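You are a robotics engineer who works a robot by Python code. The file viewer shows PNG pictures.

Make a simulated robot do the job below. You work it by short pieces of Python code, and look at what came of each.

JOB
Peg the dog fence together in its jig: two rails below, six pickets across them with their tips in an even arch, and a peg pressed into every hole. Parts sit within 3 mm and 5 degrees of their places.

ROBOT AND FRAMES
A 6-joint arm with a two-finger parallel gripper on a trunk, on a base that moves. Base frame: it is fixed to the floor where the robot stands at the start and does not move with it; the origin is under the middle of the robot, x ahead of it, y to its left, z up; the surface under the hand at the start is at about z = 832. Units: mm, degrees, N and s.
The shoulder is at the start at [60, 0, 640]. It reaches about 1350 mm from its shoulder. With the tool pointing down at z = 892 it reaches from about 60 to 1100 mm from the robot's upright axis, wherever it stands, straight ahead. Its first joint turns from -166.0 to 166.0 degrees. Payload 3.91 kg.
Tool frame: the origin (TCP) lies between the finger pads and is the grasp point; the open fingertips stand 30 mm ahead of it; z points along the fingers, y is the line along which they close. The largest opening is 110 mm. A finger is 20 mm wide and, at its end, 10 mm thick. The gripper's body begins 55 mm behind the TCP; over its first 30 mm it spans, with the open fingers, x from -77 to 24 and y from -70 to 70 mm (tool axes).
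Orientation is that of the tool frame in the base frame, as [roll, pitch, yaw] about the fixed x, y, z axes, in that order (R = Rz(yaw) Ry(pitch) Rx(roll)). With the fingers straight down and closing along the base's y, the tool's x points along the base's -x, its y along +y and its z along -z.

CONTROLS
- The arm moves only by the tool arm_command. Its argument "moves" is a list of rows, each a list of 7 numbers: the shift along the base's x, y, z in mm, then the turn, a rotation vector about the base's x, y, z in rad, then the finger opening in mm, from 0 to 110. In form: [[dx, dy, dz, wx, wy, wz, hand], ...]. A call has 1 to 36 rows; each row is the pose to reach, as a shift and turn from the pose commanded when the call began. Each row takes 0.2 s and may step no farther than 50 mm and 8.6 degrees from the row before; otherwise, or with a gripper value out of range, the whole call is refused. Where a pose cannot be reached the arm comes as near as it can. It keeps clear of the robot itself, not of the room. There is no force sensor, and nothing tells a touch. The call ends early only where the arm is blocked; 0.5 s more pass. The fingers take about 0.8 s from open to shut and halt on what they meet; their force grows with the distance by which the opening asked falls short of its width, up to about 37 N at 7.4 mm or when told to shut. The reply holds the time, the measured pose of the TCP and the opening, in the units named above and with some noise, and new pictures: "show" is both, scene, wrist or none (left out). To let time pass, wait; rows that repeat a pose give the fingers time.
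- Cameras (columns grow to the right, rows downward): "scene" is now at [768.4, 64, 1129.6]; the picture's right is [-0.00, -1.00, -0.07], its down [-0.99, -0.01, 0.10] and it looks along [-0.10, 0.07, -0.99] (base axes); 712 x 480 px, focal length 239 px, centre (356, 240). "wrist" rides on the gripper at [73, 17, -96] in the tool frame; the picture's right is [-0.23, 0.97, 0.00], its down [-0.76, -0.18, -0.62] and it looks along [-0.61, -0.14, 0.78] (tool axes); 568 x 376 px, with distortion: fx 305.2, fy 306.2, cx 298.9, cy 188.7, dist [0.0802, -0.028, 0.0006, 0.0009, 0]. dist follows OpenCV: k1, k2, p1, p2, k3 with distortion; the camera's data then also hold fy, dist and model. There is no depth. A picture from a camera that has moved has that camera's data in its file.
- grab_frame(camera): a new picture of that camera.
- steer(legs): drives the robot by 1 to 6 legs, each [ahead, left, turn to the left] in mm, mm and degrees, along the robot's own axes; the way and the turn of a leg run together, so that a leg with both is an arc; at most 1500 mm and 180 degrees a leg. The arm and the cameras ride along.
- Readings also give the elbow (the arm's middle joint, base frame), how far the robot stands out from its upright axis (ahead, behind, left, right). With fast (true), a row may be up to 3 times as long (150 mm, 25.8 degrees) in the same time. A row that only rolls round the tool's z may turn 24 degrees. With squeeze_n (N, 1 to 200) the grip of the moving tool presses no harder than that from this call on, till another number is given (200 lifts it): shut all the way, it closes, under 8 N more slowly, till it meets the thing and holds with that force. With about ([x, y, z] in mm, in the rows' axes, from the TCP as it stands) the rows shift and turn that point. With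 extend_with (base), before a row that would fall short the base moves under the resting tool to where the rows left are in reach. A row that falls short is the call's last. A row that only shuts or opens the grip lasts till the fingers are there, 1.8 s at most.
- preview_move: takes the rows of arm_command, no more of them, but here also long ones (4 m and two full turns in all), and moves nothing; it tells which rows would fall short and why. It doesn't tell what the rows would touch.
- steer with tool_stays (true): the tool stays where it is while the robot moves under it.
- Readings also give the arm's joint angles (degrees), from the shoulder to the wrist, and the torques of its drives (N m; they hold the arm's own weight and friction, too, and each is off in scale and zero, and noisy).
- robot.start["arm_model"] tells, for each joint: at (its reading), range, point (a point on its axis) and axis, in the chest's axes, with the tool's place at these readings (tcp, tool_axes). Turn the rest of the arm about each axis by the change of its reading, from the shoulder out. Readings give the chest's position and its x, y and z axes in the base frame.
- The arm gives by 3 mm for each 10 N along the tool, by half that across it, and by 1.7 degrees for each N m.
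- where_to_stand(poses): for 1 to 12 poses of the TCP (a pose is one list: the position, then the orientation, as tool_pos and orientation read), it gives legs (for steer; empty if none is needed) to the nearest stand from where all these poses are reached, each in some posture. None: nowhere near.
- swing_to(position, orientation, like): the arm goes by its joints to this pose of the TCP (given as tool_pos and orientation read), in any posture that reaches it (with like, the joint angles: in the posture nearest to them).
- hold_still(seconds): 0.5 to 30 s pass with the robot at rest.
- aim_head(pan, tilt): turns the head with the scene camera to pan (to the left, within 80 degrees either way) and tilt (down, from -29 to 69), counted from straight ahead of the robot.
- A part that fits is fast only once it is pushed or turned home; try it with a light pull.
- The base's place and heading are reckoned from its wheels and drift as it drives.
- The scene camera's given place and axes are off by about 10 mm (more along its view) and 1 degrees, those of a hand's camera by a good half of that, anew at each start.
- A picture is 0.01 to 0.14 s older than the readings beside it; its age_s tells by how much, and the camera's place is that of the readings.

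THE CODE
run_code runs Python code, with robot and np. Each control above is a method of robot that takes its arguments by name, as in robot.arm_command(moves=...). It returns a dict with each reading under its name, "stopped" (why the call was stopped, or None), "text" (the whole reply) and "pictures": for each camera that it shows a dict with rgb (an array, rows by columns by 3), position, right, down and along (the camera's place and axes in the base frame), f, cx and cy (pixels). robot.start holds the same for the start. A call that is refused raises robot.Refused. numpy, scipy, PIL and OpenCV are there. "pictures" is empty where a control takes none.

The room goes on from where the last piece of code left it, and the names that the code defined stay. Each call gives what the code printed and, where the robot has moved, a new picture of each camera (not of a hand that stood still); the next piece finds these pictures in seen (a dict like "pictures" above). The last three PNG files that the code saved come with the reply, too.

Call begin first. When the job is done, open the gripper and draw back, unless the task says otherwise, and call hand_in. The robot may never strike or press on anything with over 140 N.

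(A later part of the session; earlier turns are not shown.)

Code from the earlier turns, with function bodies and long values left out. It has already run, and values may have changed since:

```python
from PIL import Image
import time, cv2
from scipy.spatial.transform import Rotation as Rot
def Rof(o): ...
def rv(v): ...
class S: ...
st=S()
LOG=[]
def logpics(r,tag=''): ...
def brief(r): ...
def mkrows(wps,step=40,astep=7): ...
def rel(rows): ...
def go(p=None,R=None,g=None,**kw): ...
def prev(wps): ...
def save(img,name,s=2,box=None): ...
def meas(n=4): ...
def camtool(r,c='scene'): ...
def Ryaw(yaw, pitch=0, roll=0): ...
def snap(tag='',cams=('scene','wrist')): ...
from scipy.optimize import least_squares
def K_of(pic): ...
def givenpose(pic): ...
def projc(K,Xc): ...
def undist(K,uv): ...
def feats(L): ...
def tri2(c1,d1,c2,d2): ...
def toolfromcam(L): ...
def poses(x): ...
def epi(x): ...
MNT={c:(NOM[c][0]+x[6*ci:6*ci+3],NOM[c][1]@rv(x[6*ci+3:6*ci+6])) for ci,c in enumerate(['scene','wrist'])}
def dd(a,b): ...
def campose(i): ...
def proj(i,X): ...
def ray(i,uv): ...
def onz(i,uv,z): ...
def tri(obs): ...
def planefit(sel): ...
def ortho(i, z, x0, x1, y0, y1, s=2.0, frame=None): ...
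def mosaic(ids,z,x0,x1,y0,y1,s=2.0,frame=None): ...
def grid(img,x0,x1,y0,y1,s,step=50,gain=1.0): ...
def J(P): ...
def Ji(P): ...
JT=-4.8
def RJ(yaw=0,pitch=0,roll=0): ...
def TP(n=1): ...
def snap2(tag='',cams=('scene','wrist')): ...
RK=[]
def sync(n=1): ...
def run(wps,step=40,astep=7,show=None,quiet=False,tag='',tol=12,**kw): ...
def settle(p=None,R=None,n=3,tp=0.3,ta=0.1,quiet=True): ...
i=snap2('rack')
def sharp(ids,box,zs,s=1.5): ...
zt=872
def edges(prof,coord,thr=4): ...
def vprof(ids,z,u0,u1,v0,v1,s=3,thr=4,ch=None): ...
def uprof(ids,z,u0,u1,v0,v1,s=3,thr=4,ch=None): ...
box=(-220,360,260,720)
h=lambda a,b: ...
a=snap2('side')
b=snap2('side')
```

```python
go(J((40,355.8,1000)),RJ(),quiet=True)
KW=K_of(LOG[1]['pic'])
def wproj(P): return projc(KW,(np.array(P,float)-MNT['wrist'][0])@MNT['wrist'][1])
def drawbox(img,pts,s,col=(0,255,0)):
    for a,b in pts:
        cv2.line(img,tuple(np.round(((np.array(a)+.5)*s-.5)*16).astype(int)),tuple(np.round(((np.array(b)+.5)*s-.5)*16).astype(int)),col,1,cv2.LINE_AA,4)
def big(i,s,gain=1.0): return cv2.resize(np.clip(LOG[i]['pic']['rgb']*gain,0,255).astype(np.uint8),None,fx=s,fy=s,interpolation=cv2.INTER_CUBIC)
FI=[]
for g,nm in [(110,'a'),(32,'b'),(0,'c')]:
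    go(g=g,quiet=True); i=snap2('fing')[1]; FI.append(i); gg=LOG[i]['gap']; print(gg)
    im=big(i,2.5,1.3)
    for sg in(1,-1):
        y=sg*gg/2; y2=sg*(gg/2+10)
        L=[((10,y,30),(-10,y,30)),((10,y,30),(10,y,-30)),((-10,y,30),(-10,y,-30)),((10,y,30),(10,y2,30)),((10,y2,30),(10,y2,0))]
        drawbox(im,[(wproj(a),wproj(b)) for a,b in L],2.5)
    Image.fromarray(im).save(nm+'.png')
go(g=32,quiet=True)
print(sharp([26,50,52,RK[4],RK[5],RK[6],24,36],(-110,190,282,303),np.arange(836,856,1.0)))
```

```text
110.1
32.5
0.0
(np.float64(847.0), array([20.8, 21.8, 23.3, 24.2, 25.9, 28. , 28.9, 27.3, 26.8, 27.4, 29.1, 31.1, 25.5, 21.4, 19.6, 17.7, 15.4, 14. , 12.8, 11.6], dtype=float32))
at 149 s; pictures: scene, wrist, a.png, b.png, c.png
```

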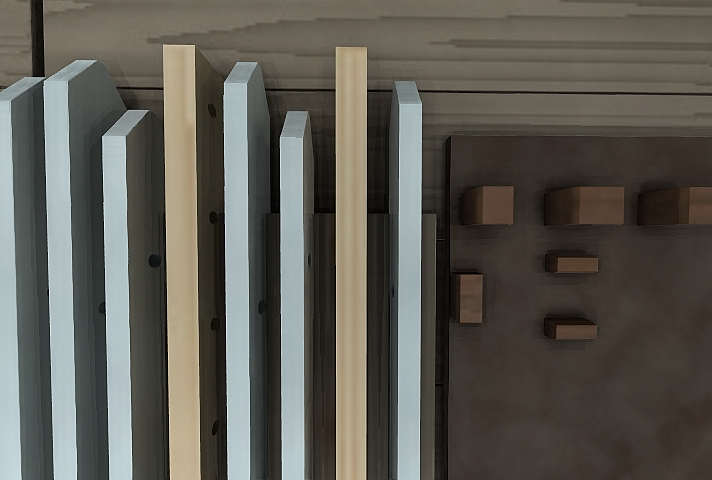

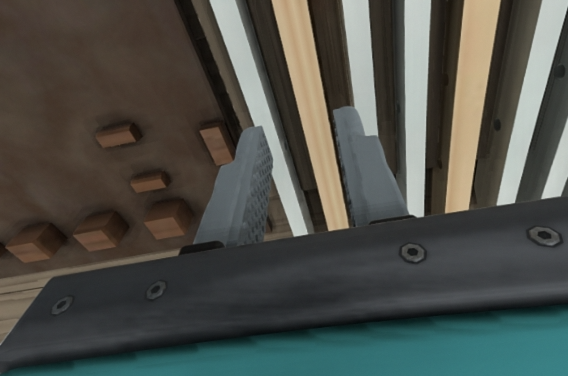

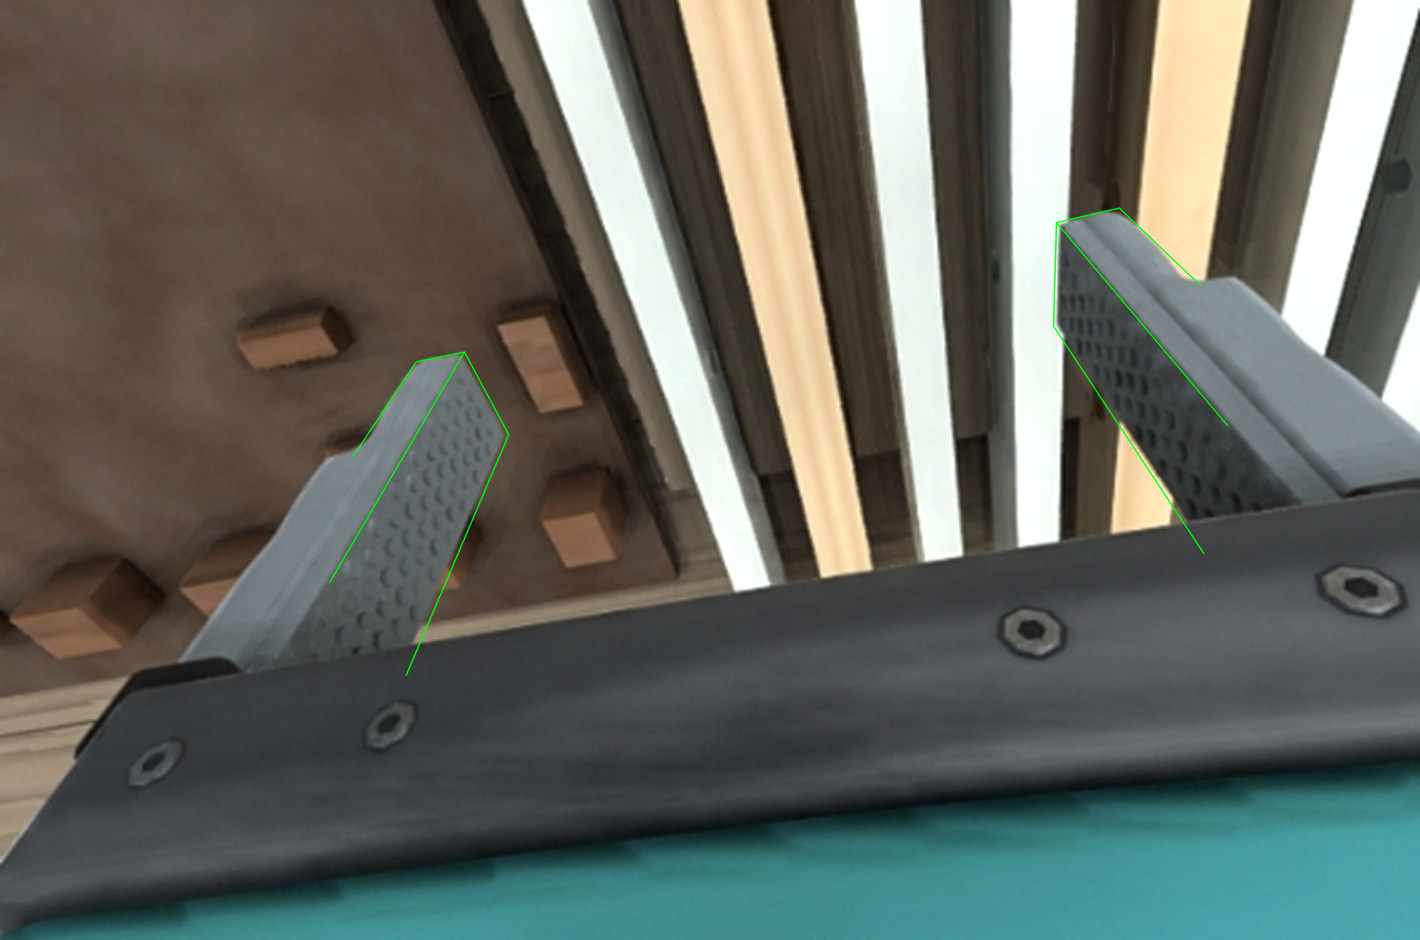

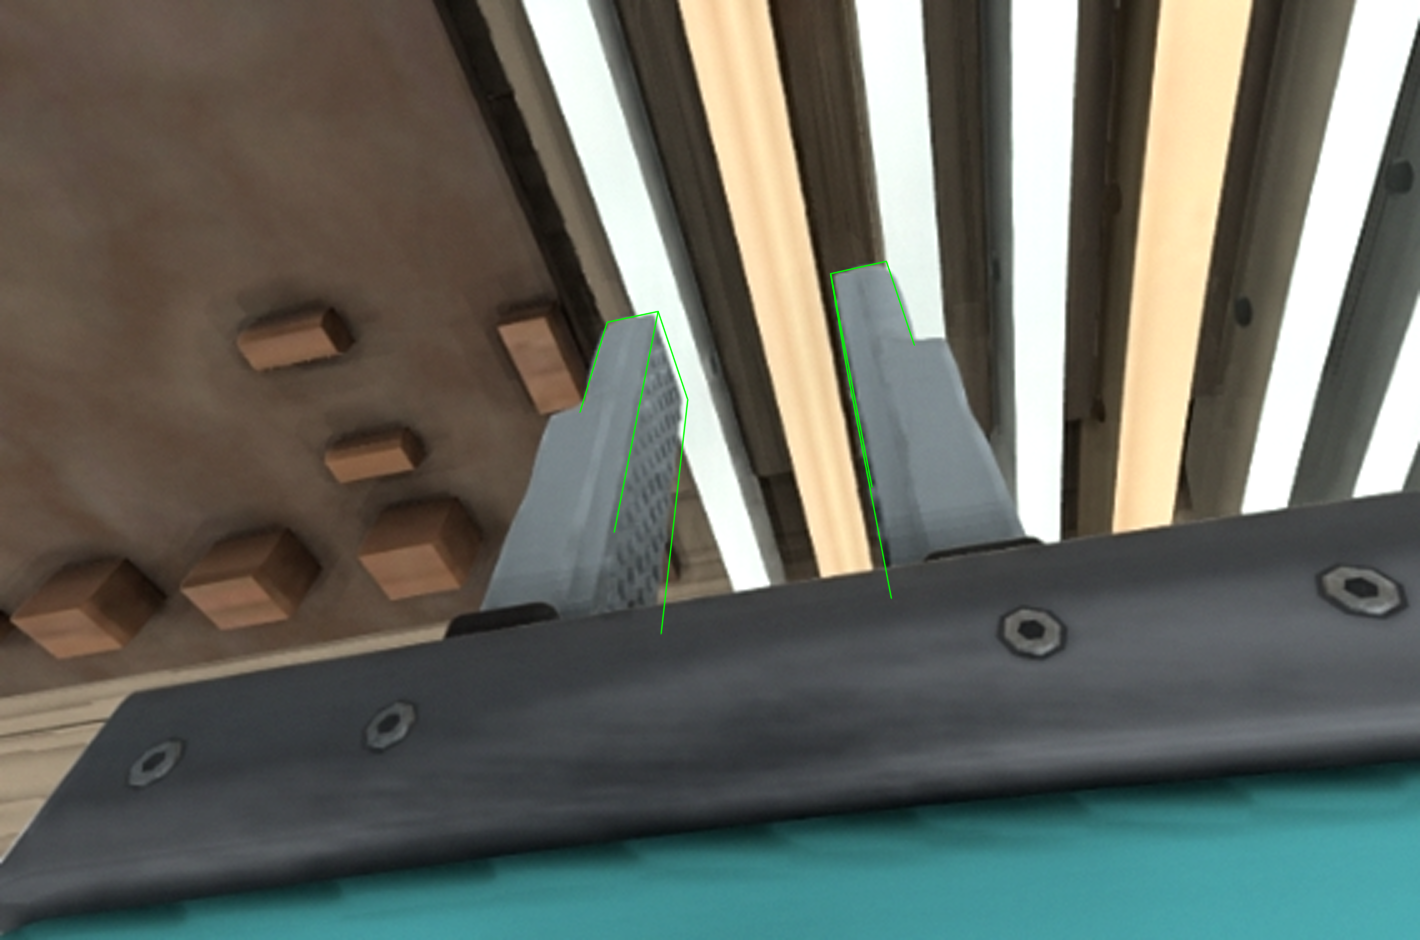

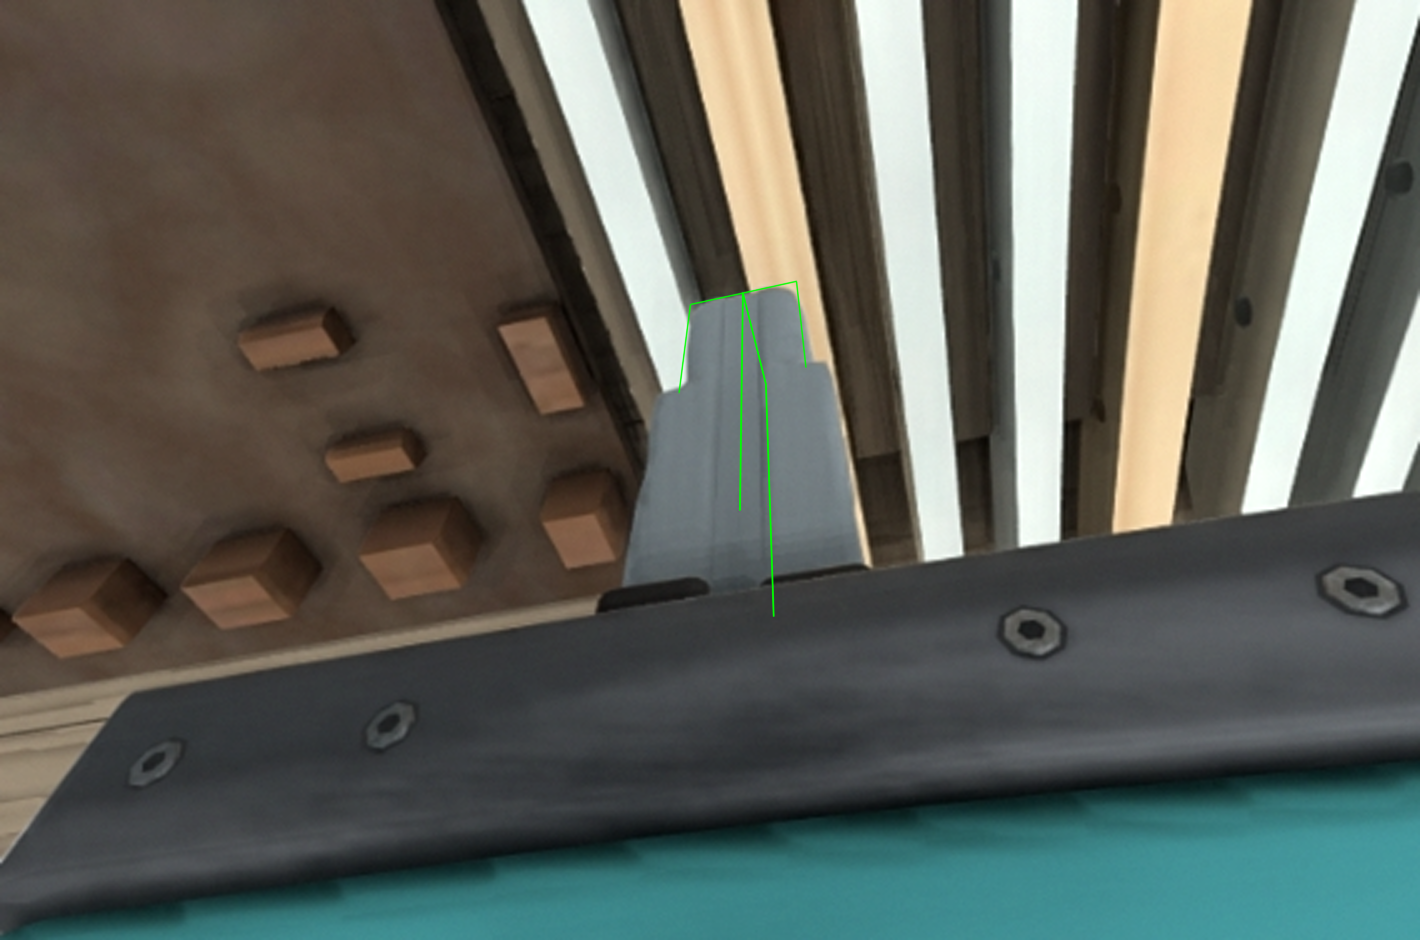

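```python
def at(R,ptool,Pw): return np.array(Pw,float)-R@np.array(ptool,float)
def Rlean_rail(phi): return rv([0,0,JT])@rv([0,-(90-phi),0])@Ryaw(90)
Rl=Rlean_rail(40); pl=at(Rl,(0,11,52.5),J((40,0,832.2)))
print(Ji(pl),prev([(J((40,355.8,960)),RJ()),(J((0,60,980)),RJ()),(J((0,0,980)),RJ(90)),(pl+[0,0,60],Rl),(pl,Rl)]))
def rack_down(u,v,ztip,g,yaw=0):
    R=RJ(yaw)
    go(J((u,v,ztip+30+35)),R,g,quiet=True); settle(J((u,v,ztip+30+35)),R,n=2,quiet=False)
    go(J((u,v,ztip+30)),R,g,step=12,quiet=True); settle(J((u,v,ztip+30)),R,n=1,tp=0.6,ta=0.2,quiet=False)
rack_down(40,355.8,850,32)
i=snap2()
```

```text
[  6.85   0.   874.37] every row is in reach
settled 2 [ 0.91  0.54 -0.26] [ 0.21 -0.12  0.33]
settled 1 [ 0.6  -0.47  0.62] [ 0.09  0.09 -0.16]
at 157 s; pictures: scene, wrist
```

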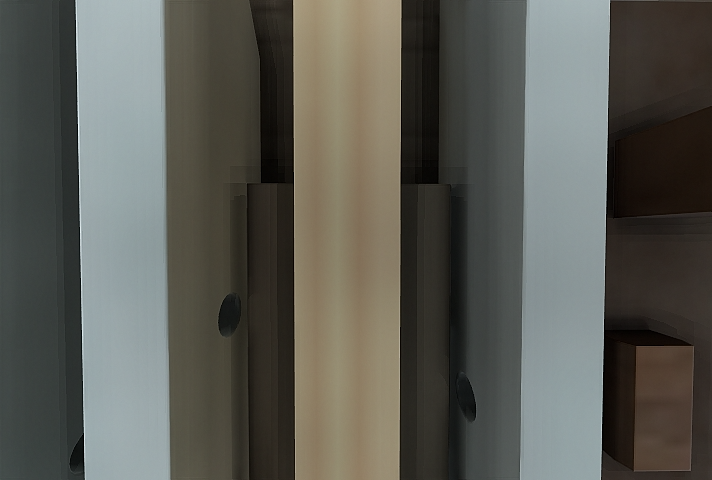

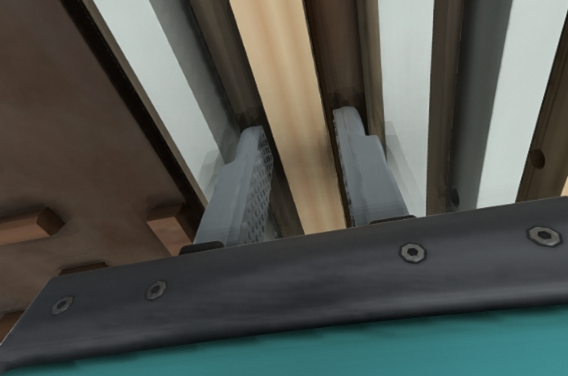

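```python
r=go(g=0); print(Ji(TP()[0]))
r=run([(st.p+[0,0,15],None,0,5),(st.p+[0,0,85],None,0,18)])
i=snap2()
```

```text
t 157.1 pos [772.9, 422.8, 881.3] ori [179.9, 0.0, 175.0] gap 21.8 stopped None | err [-0.8  0.1  0.7] q [-30.7, 23.6, 0.0, 78.9, 0.1, 77.2, 35.6]
[ 40.35 356.18 881.07]
t 159.6 pos [773.8, 422.5, 963.1] ori [180.0, -0.1, 174.9] gap 21.8 stopped None | err [ 0.1 -0.2 -2.5] q [-30.6, 23.0, 0.0, 71.1, 0.1, 85.7, 35.6]
at 161 s; pictures: scene, wrist
```

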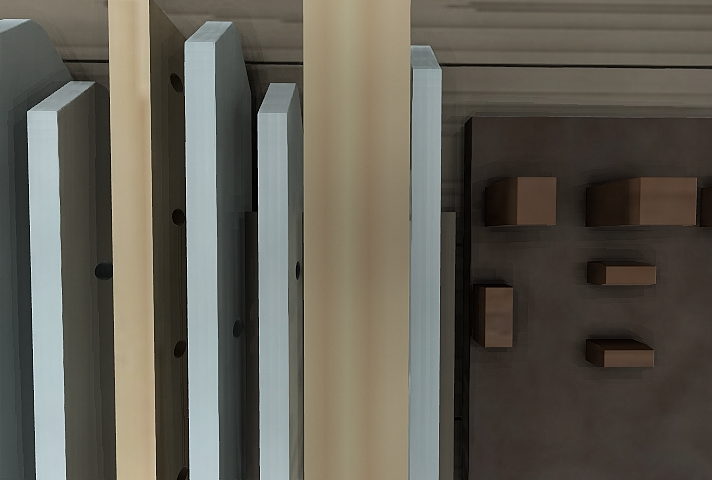

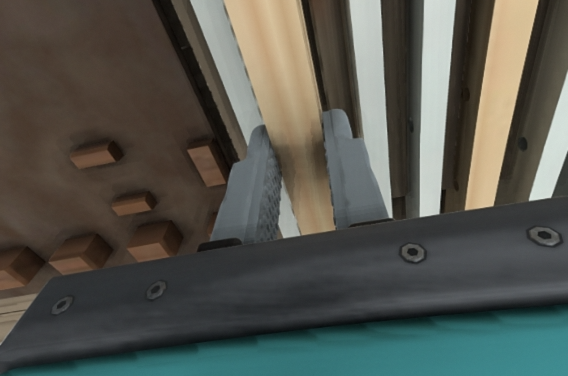

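```python
Rl=Rlean_rail(40); piv=(0,11,53.6)
run([(J((20,40,970)),RJ(),0,25)],quiet=True)
run([(J((20,0,970)),RJ(90),0,25)],astep=5,quiet=True)
p1=at(Rl,piv,J((40,0,885)))
run([(p1,Rl,0,20)],astep=5)
settle(p1,Rl,n=1,quiet=False)
i=snap2()
```

```text
t 171.3 pos [709.3, 72.1, 926.6] ori [-130.3, -0.1, -94.7] gap 21.8 stopped None | err [-0.2  0.6 -1.3] q [-9.9, -6.7, 0.0, 119.9, -33.1, 21.1, -49.3]
settled 1 [ 0.39 -0.59 -0.18] [ 0.22 -0.16  0.11]
at 175 s; pictures: scene, wrist
```

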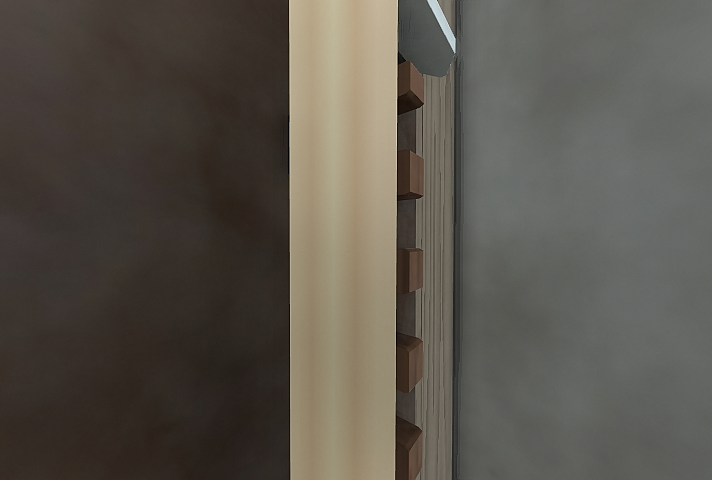

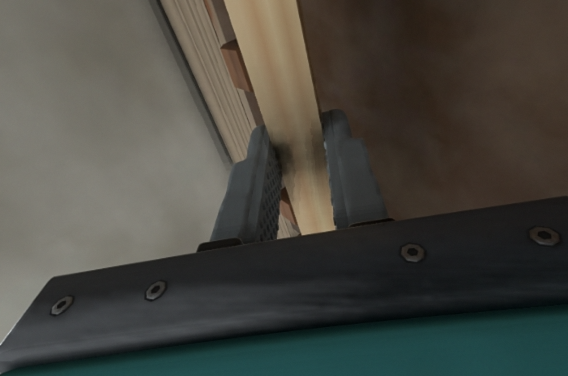

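```python
r=robot.hold_still(seconds=0.5); print(r['text']); p,R=TP()
print(dd((np.array(r['tool_pos']),Rof(r['orientation'])),(p,R)))
print(dd(toolfromcam(LOG[-1]),(p,R)))
print([ (k,LOG[k]['head']) for k in range(len(LOG)-40,len(LOG),2)])
```

```text
time_s: 175.1
tool_pos: [709.7, 70.2, 927.6]
orientation: [-129.9, 0.2, -94.6]
finger_gap: 21.8
joint angles: [-9.6, -6.8, 0.0, 120.0, -32.5, 20.3, -49.7]
joint torques: [-3.09, -17.1, -2.32, -22.22, -0.24, -1.15, -0.11]
elbow: [34.9, -4.7, 1236.7]
robot x, y, heading: [1.0, -0.5, -0.1]
stands out: [747.0, 305.0, 305.0, 305.0]
chest position: [63.4, 0.5, 639.9]
chest axes: [[1.0, 0.0, -0.0026], [0.0, 1.0, -0.0003], [0.0026, 0.0003, 1.0]]
head pan, tilt: [0.0, 0.1]
[-0.18 -0.71 -0.1  -0.03  0.04  0.09]
[ 2.17 -0.11 -0.07 -0.05 -0.08  0.1 ]
[(48, [0.0, 0.1]), (50, [0.0, 0.1]), (52, [0.0, 0.1]), (54, [0.0, 0.1]), (56, [0.0, 0.1]), (58, [0.0, 0.1]), (60, [0.0, 0.1]), (62, [0.0, 0.1]), (64, [0.0, 0.1]), (66, [0.0, 0.1]), (68, [0.0, 0.1]), (70, [0.0, 0.1]), (72, [0.0, 0.1]), (74, [0.0, 0.1]), (76, [0.0, 0.1]), (78, [0.0, 0.1]), (80, [0.0, 0.1]), (82, [0.0, 0.1]), (84, [0.0, 0.1]), (86, [0.0, 0.1])]
at 176 s; pictures: scene, wrist
```

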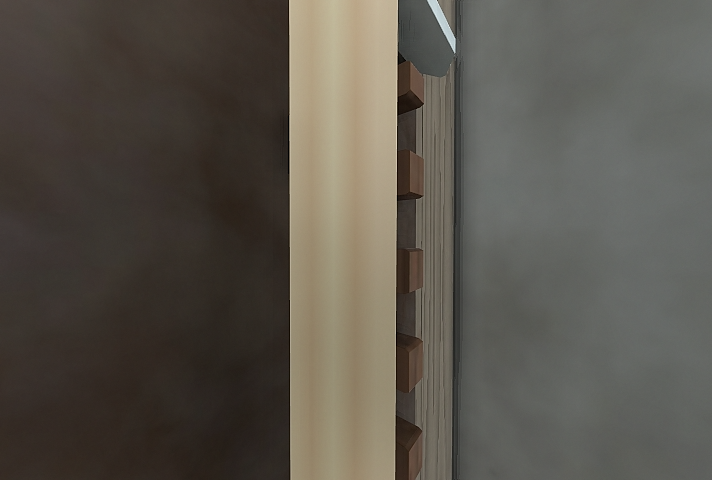

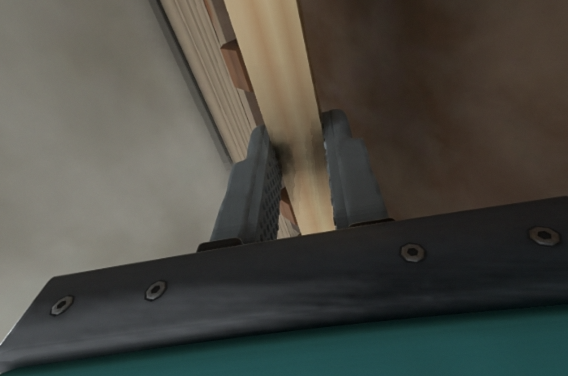

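```python
def boxedges(lo,hi,top=False):
    c=[[x,y,z] for x in(lo[0],hi[0]) for y in(lo[1],hi[1]) for z in(lo[2],hi[2])]
    E=[(np.array(c[a],float),np.array(c[b],float)) for a in range(8) for b in range(a+1,8) if (a^b) in(1,2,4)]
    return [e for e in E if not top or (e[0][2]==hi[2] and e[1][2]==hi[2])]
JIG=[]
for us in [(161,189.5),(-189.5,-161)]:
    for v0,v1 in [(84*k-17.25,84*k+17.25) for k in range(-2,3)]+[(234.75,258),(-258,-234.75)]: JIG+=boxedges((us[0],v0,831.7),(us[1],v1,861.7),True)
JIG+=boxedges((-221,-250,831.7),(-203,250,861.7),True)
for uc in (100,-110):
    for sv in(1,-1):
        for su in (1,-1): JIG+=boxedges((uc+su*28.5-6,sv*168-17,831.7),(uc+su*28.5+6,sv*168+17,843.7),True)
        JIG+=boxedges((uc-20,sv*257-9,831.7),(uc+20,sv*257+9,843.7),True)
def draw3(im,i,E,s,col=(0,255,0),n=12):
    c,R=campose(i); K=K_of(LOG[i]['pic'])
    for a,b in E:
        P=(np.linspace(a,b,n)-c)@R; ok=(P[:,2]>5)&(np.hypot(P[:,0],P[:,1])<P[:,2]*(1.3 if LOG[i]['cam']=='wrist' else 3)); uv=projc(K,P)
        drawbox(im,[(uv[k],uv[k+1]) for k in range(n-1) if ok[k] and ok[k+1]],s,col)
def toW(E): return [(J(a),J(b)) for a,b in E]
def tool2W(i,E): p,R=LOG[i]['true']; return [(p+R@a,p+R@b) for a,b in E]
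n=len(LOG); print(n)
for k,nm in [(n-2,'a'),(n-1,'b'),(n-3,'c')]:
    im=big(k,2,1.3); draw3(im,k,toW(JIG),2); draw3(im,k,tool2W(k,boxedges((-245,-11,13.6),(245,11,53.6))),2,(255,0,0),n=60); Image.fromarray(im).save(nm+'.png')
```

```text
88
at 176 s; pictures: a.png, b.png, c.png
```

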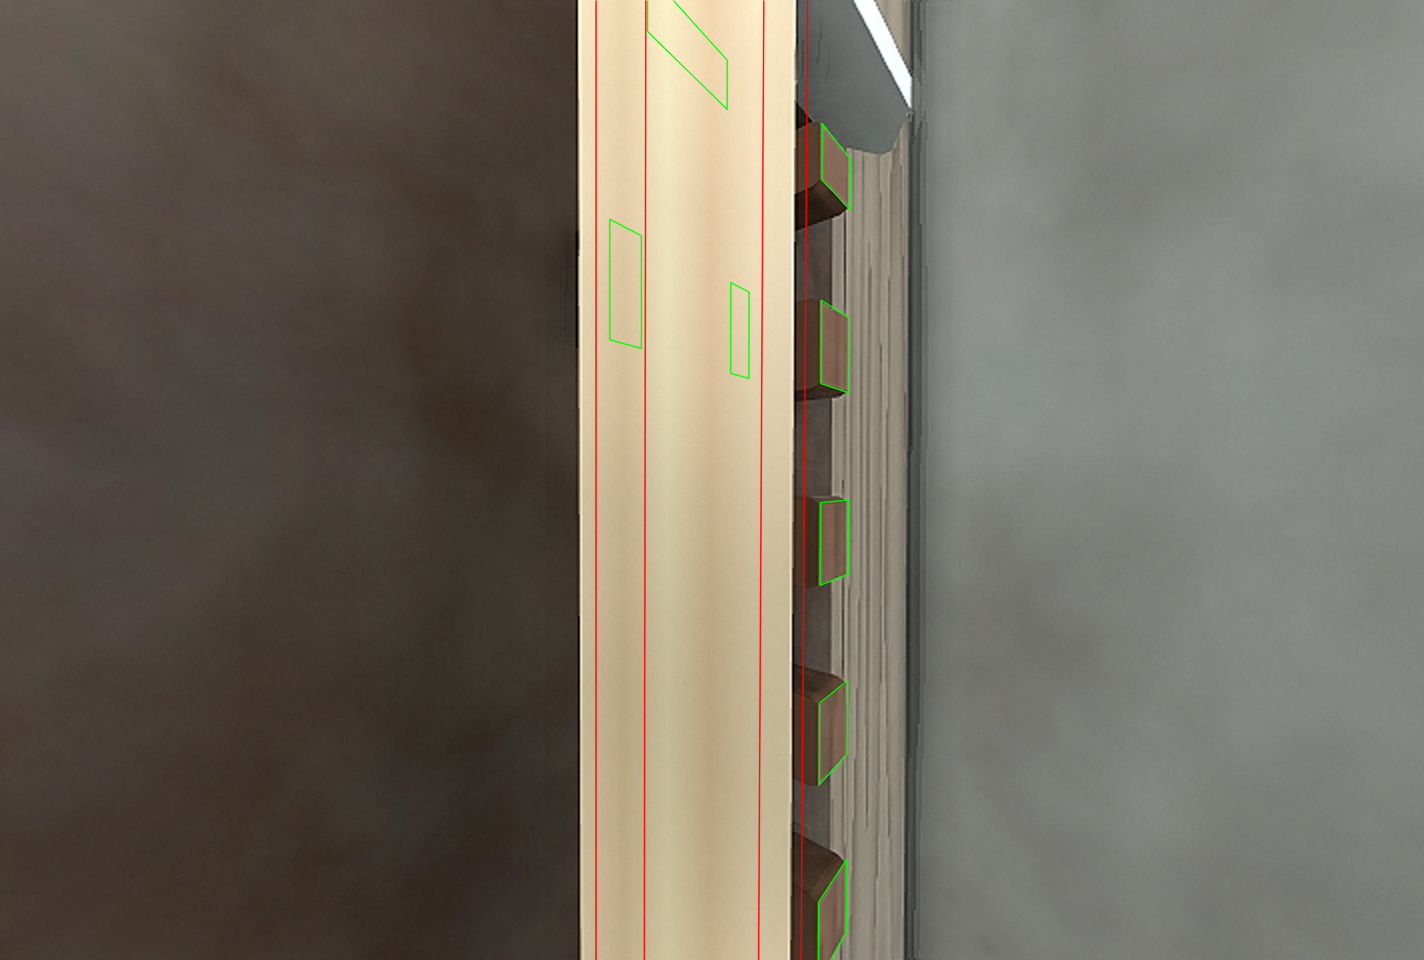

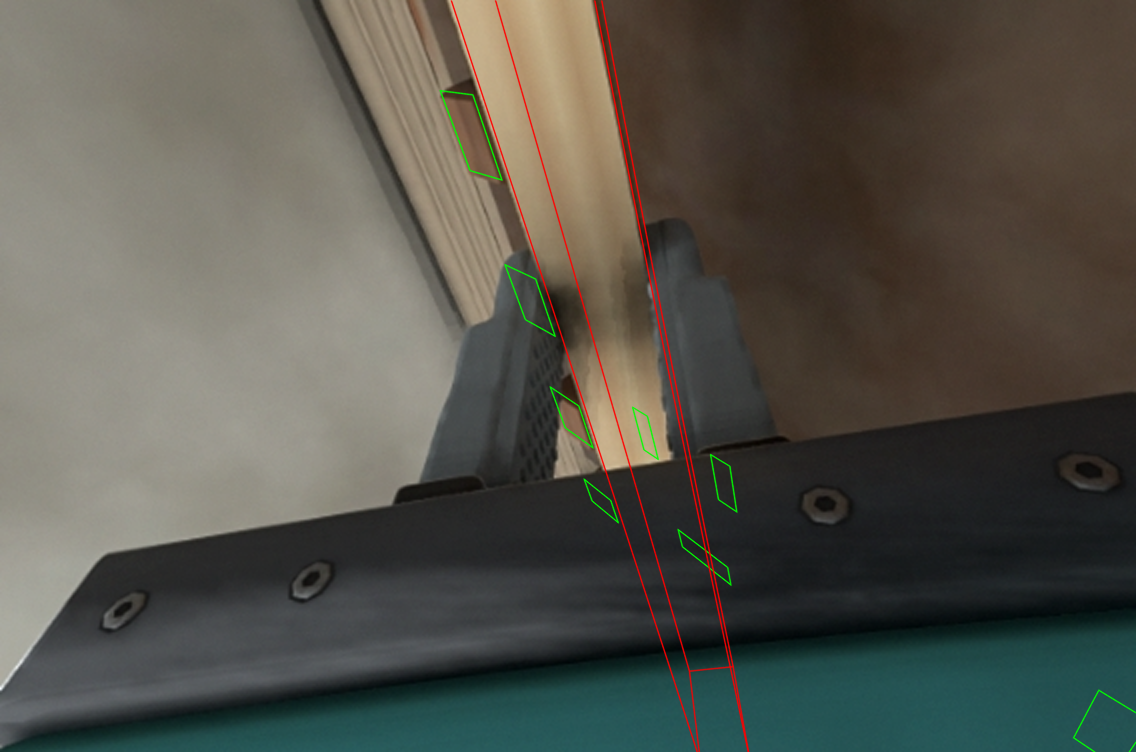

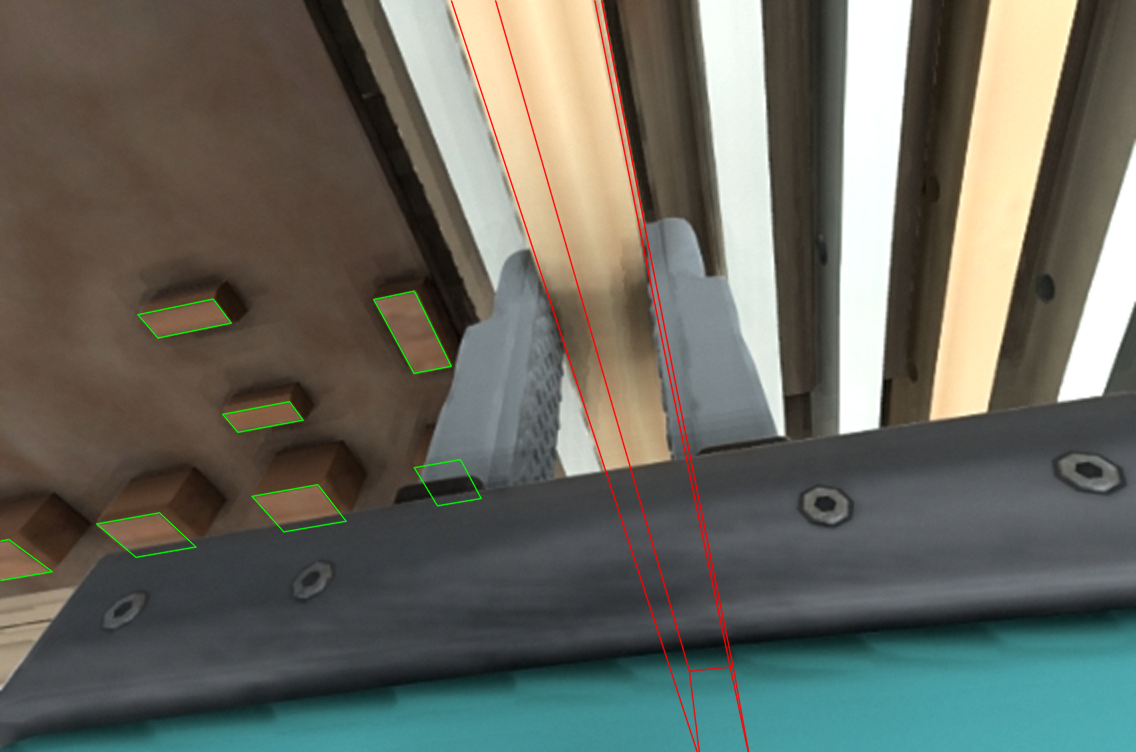

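```python
def laydown(Rl,piv,Pj,thick,back,pre=10,gopen=12):
    p2=at(Rl,piv,J(Pj))
    go(p2+[0,0,pre],Rl,step=15,quiet=True); settle(p2+[0,0,pre],Rl,n=1,tp=0.5,ta=0.2,quiet=False)
    go(p2,Rl,step=4,quiet=True); p,R=TP(); print('down',dd((p,R),(p2,Rl)))
    sy=np.sign(piv[1]); up=-sy*Rl[:,1]
    rows=[(p2+up*gopen/2*k/3,Rl,thick+gopen*k/3) for k in (1,2,3)]
    run(rows+[rows[-1]]*2,quiet=True)
    return p2
p2=laydown(Rl,piv,(40,0,832.2),22,None)
i=snap2()
d=rv([0,0,JT])@np.array([-1,0,0.2])
run([(st.p+d*30,None,None,3)]); i2=snap2()
save(big(i[1],1,1.4),'a.png',1.5); save(big(i[0],1,1.4),'b.png',1.2)
```

```text
settled 1 [ 0.52 -0.01 -0.28] [-0.21 -0.04  0.09]
down [ 0.68 -0.29 -0.2   0.21  0.06  0.08]
t 185.1 pos [683.9, 70.8, 885.6] ori [-130.2, 0.2, -94.9] gap 33.7 stopped None | err [ 0.5 -2.9 -0.1] q [-10.3, -7.7, 0.0, 125.4, -41.0, 17.4, -40.3]
at 187 s; pictures: scene, wrist, a.png, b.png
```

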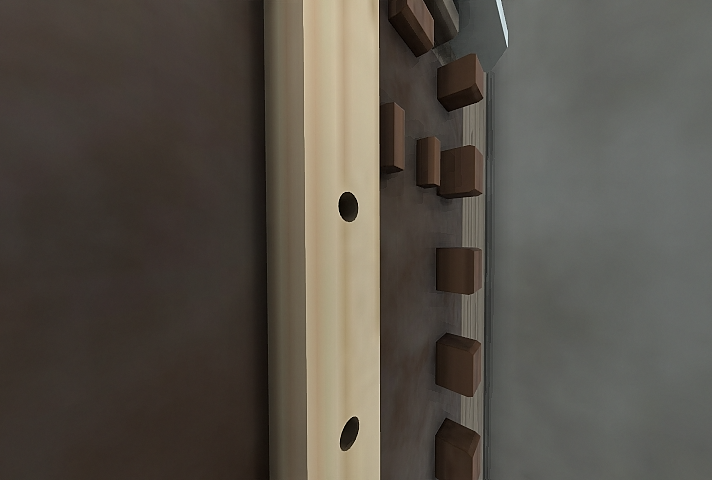

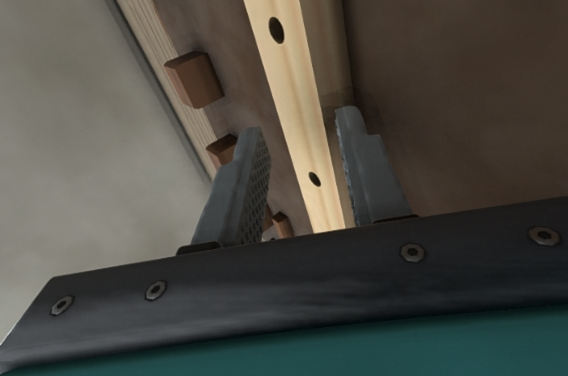

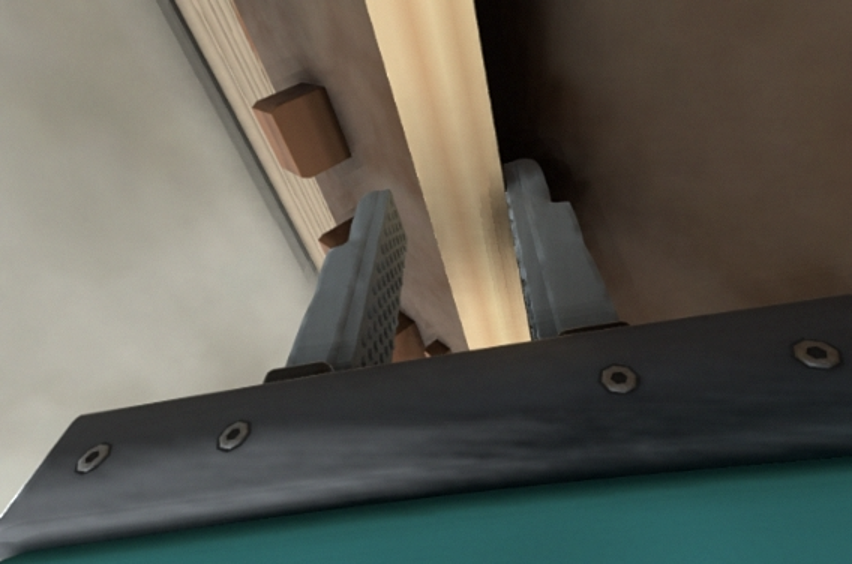

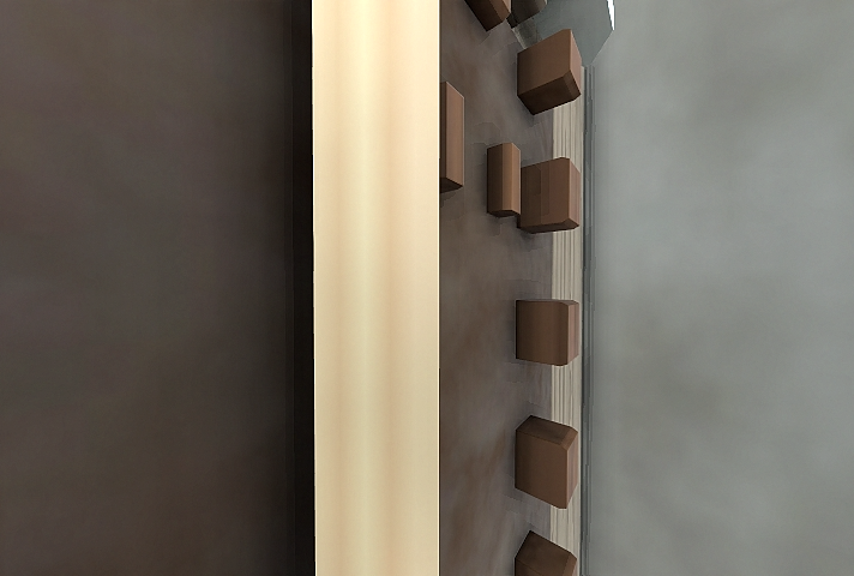

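```python
run([(st.p+[-10,0,50],None,None,25),(J((0,0,960)),RJ(90),60,25)],astep=6,quiet=True)
def findhole(i,uv,z,rad=13,s=6,ret=False):
    box=(uv[0]-rad,uv[0]+rad,uv[1]-rad,uv[1]+rad)
    o,ok=ortho(i,z,*box,s,J)
    if not ok.all(): return None
    g=cv2.GaussianBlur(o.astype(np.float32).mean(2),(0,0),1.5)
    bg=np.percentile(g,70); lo=np.percentile(g,3)
    if lo>0.7*bg: return None
    m=(g<(bg+lo)/2).astype(np.uint8); n,lab,stt,cen=cv2.connectedComponentsWithStats(m)
    best=None
    for k in range(1,n):
        x,y,w,h_,a=stt[k]
        if x==0 or y==0 or x+w==m.shape[1] or y+h_==m.shape[0] or a<(3*s)**2: continue
        if best is None or a>stt[best][4]: best=k
    if best is None: return None
    cn=max(cv2.findContours((lab==best).astype(np.uint8),cv2.RETR_EXTERNAL,cv2.CHAIN_APPROX_NONE)[0],key=len)[:,0,:].astype(float)
    P=np.c_[box[1]-(cn[:,1]+.5)/s,box[3]-(cn[:,0]+.5)/s]
    f=least_squares(lambda x:np.hypot(P[:,0]-x[0],P[:,1]-x[1])-x[2],[*P.mean(0),5],loss='cauchy',f_scale=0.15)
    return np.r_[f.x[:2],2*f.x[2]+1/s,np.sqrt((f.fun**2).mean())]
V=[]
for v in (-230,-110,10):
    go(J((20,v,960)),RJ(90),quiet=True); i=snap2('r1'); V.append(i[0])
for i in V:
    print(i,[findhole(i,(20,v),853.7) for v in (210,126,42,-42,-126,-210)])
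box=(-60,200,-280,280)
Image.fromarray(grid(mosaic(V,853.7,*box,2.7,J),*box,2.7,step=20,gain=1.2)).save('a.png')
im=big(i2[0],4,1.8)[400:1500,1500:2100]; Image.fromarray(im).save('b.png')
```

```text
92 [None, None, None, array([ 20.14, -45.4 ,  10.86,   0.07]), array([  20.97, -129.03,   10.79,    0.07]), array([  21.77, -212.57,   10.82,    0.06])]
94 [None, array([ 18.57, 122.39,  10.89,   0.06]), array([19.31, 38.83, 10.86,  0.06]), array([ 20.18, -44.75,  10.84,   0.06]), array([  20.96, -128.25,   10.79,    0.07]), None]
96 [array([ 17.68, 206.54,  10.84,   0.07]), array([ 18.54, 122.99,  10.66,   0.09]), array([19.3 , 39.41, 10.82,  0.07]), None, None, None]
at 200 s; pictures: scene, wrist, a.png, b.png
```

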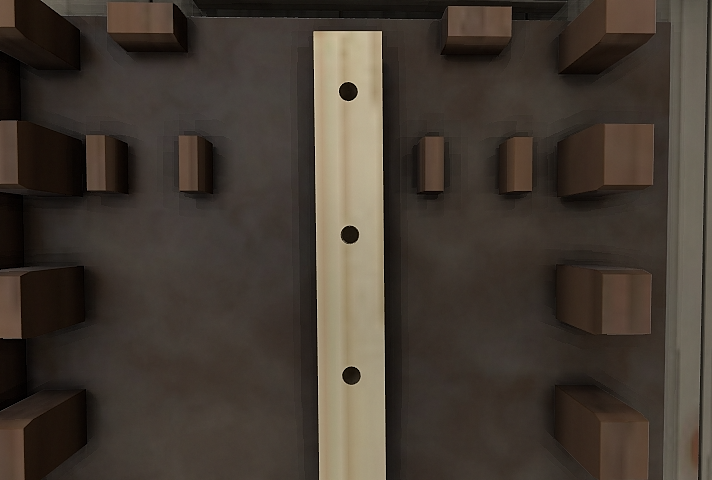

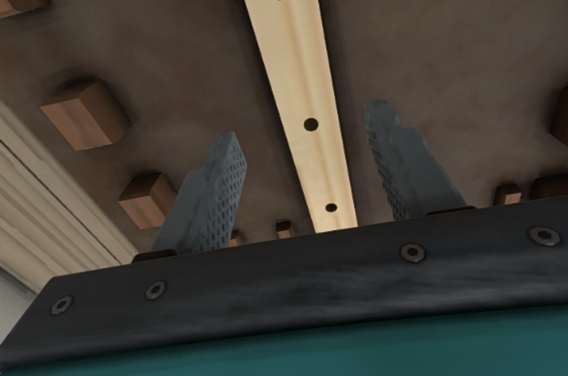

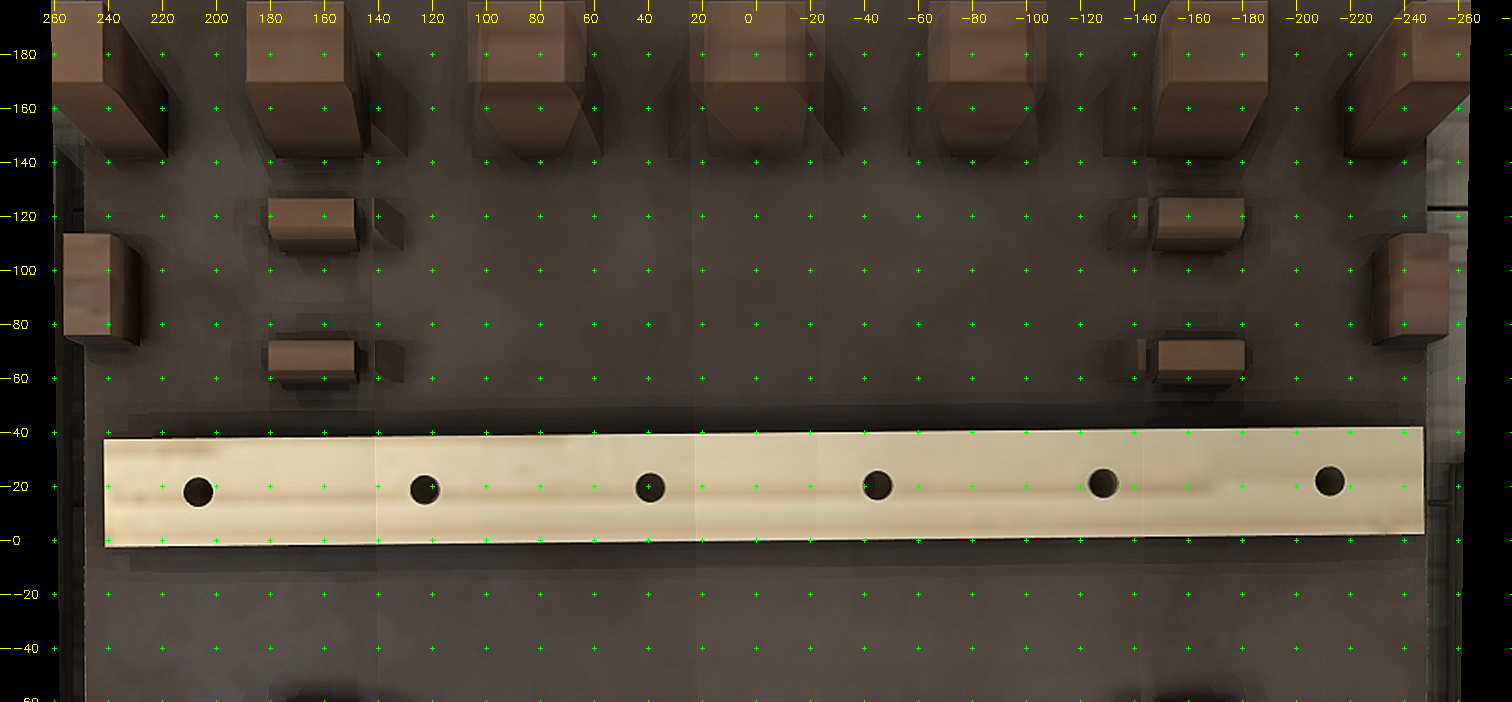

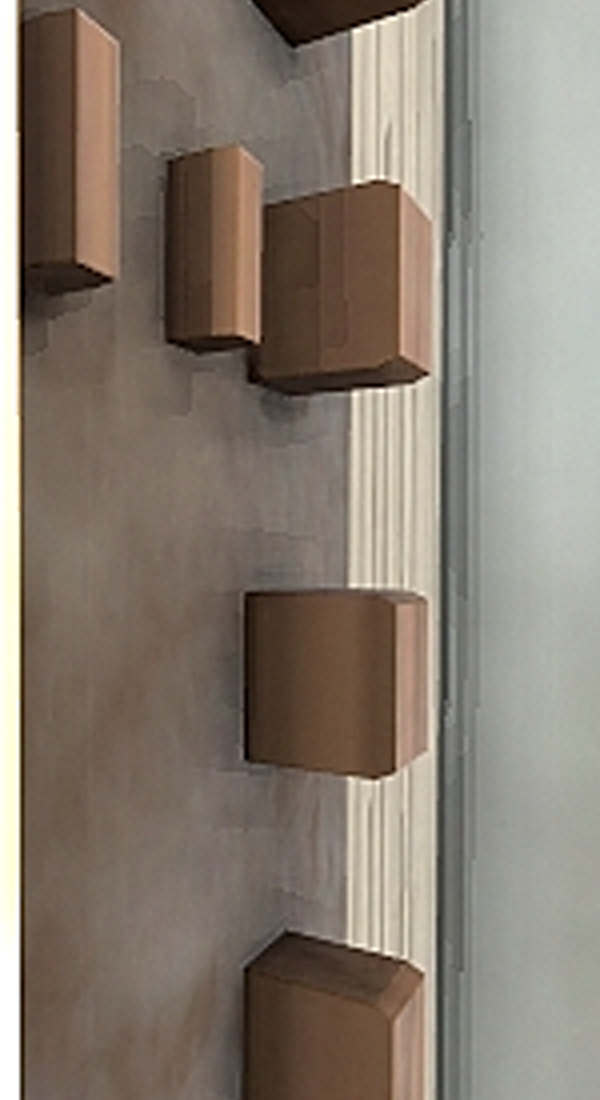

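```python
ZP=831.0
VS={}
for uc in (100,-110):
    for v in (205,-205):
        go(J((uc,v-106,950)),RJ(90),quiet=True); i=snap2('slot',('scene',))[0]; VS[uc,v]=i
        sv=np.sign(v)
        print(uc,v,'guides',uprof([i],ZP+12,uc-42,uc+42,sv*168-10,sv*168+10,s=6,thr=0.8))
        print('   stop',vprof([i],ZP+12,uc-12,uc+12,sv*257-20,sv*257+20,s=6,thr=0.8))
ims=[grid(mosaic([VS[uc,v]],ZP+12,uc-45,uc+45,v-70,v+70,5,J),uc-45,uc+45,v-70,v+70,5,step=10,gain=2) for uc in (100,-110) for v in (205,-205)]
Image.fromarray(np.vstack([np.hstack(ims[:2]),np.hstack(ims[2:])])).save('a.png')
```

```text
100 205 guides [(139.9, 0), (139.4, 0), (138.7, -3), (135.8, -1), (134.9, 3), (133.9, 8), (133.1, -2), (122.6, -2), (121.1, 1), (119.6, -3), (118.8, -5), (117.9, 2), (115.6, 2), (114.1, 0), (109.2, 1), (90.4, -1), (85.5, -1), (83.7, -2), (81.2, -1), (80.5, 2), (78.2, -1), (77.0, 11), (76.2, -3), (66.8, 0), (66.1, -3), (65.4, 1), (64.4, -9), (63.6, 3), (60.7, 2), (60.0, 0)]
   stop [(275.2, -1), (274.4, 2), (267.4, -3), (266.4, 11), (265.4, -1), (248.3, 3), (247.6, -16), (246.9, 3), (245.3, 0), (244.6, -2), (243.6, 1), (242.8, -3), (242.1, 1), (240.1, 1), (238.4, 1)]
100 -205 guides [(139.3, 0), (138.6, -3), (137.9, 1), (136.3, -1), (135.2, 3), (133.8, 3), (133.1, -1), (122.7, -4), (121.5, 1), (119.1, -6), (118.4, 1), (116.8, 0), (116.0, 2), (114.3, 1), (109.3, 1), (90.6, -1), (85.7, -1), (83.9, -2), (80.9, 1), (80.3, 0), (79.6, 1), (78.0, -4), (77.2, 15), (76.0, -1), (66.1, -1), (65.3, 3), (64.6, -12), (63.9, 4), (61.6, -1), (61.0, 3), (60.2, -1)]
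   stop [(-240.1, -1), (-241.6, -1), (-242.4, 4), (-244.8, 3), (-247.6, 1), (-248.2, 1), (-266.9, -2), (-270.0, 2), (-271.8, 1)]
-110 205 guides [(-70.5, 0), (-71.2, -3), (-71.9, 1), (-74.1, 0), (-74.7, 2), (-75.3, -5), (-76.0, 13), (-76.8, -1), (-77.3, -1), (-80.4, 1), (-81.1, 0), (-81.8, 1), (-86.7, 1), (-87.4, -9), (-88.2, 1), (-88.6, 1), (-91.0, -5), (-91.8, 1), (-94.0, 3), (-95.8, 1), (-100.7, 1), (-119.7, -1), (-124.5, -1), (-126.2, -2), (-128.0, 0), (-129.2, 3), (-130.0, -1), (-130.6, 1), (-132.2, -4), (-133.0, 13), (-134.3, -1), (-136.4, -1), (-137.2, 0), (-138.6, 0), (-143.5, 1), (-144.3, -7), (-145.4, -8), (-146.1, 2), (-148.0, 0), (-149.0, 2), (-149.7, -1)]
   stop [(276.5, -3), (275.8, 1), (271.3, -1), (270.7, 0), (270.0, -2), (269.4, 1), (267.2, 0), (266.1, 4), (248.3, 3), (247.6, -16), (246.9, 3), (245.4, 1), (244.7, -3), (244.0, 1), (243.4, 0), (240.0, 2), (238.4, 1)]
-110 -205 guides [(-69.6, -1), (-70.7, 1), (-71.4, -3), (-72.1, 1), (-73.7, -2), (-74.8, 6), (-76.2, 4), (-76.9, -1), (-80.0, -1), (-81.5, -1), (-87.2, -4), (-88.4, 1), (-89.8, 0), (-90.5, -2), (-91.0, -4), (-91.9, 1), (-94.1, 2), (-95.9, 0), (-100.6, 1), (-104.8, 0), (-119.6, -1), (-124.4, -1), (-126.0, -2), (-128.1, -1), (-128.8, 4), (-130.0, 2), (-132.9, 4), (-143.6, 1), (-144.2, -9), (-144.8, 3), (-145.4, -9), (-146.1, 3), (-148.0, -1), (-148.9, 1), (-149.6, -1)]
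   stop [(-240.1, -1), (-241.2, -1), (-242.0, 3), (-243.3, 1), (-244.2, -1), (-244.9, 5), (-245.8, -1), (-246.8, 1), (-249.1, 1), (-265.9, 0), (-266.9, -6), (-269.0, -1), (-269.8, 1), (-270.4, -1), (-272.8, 0), (-274.0, 0), (-276.3, 0)]
at 216 s; pictures: scene, wrist, a.png
```

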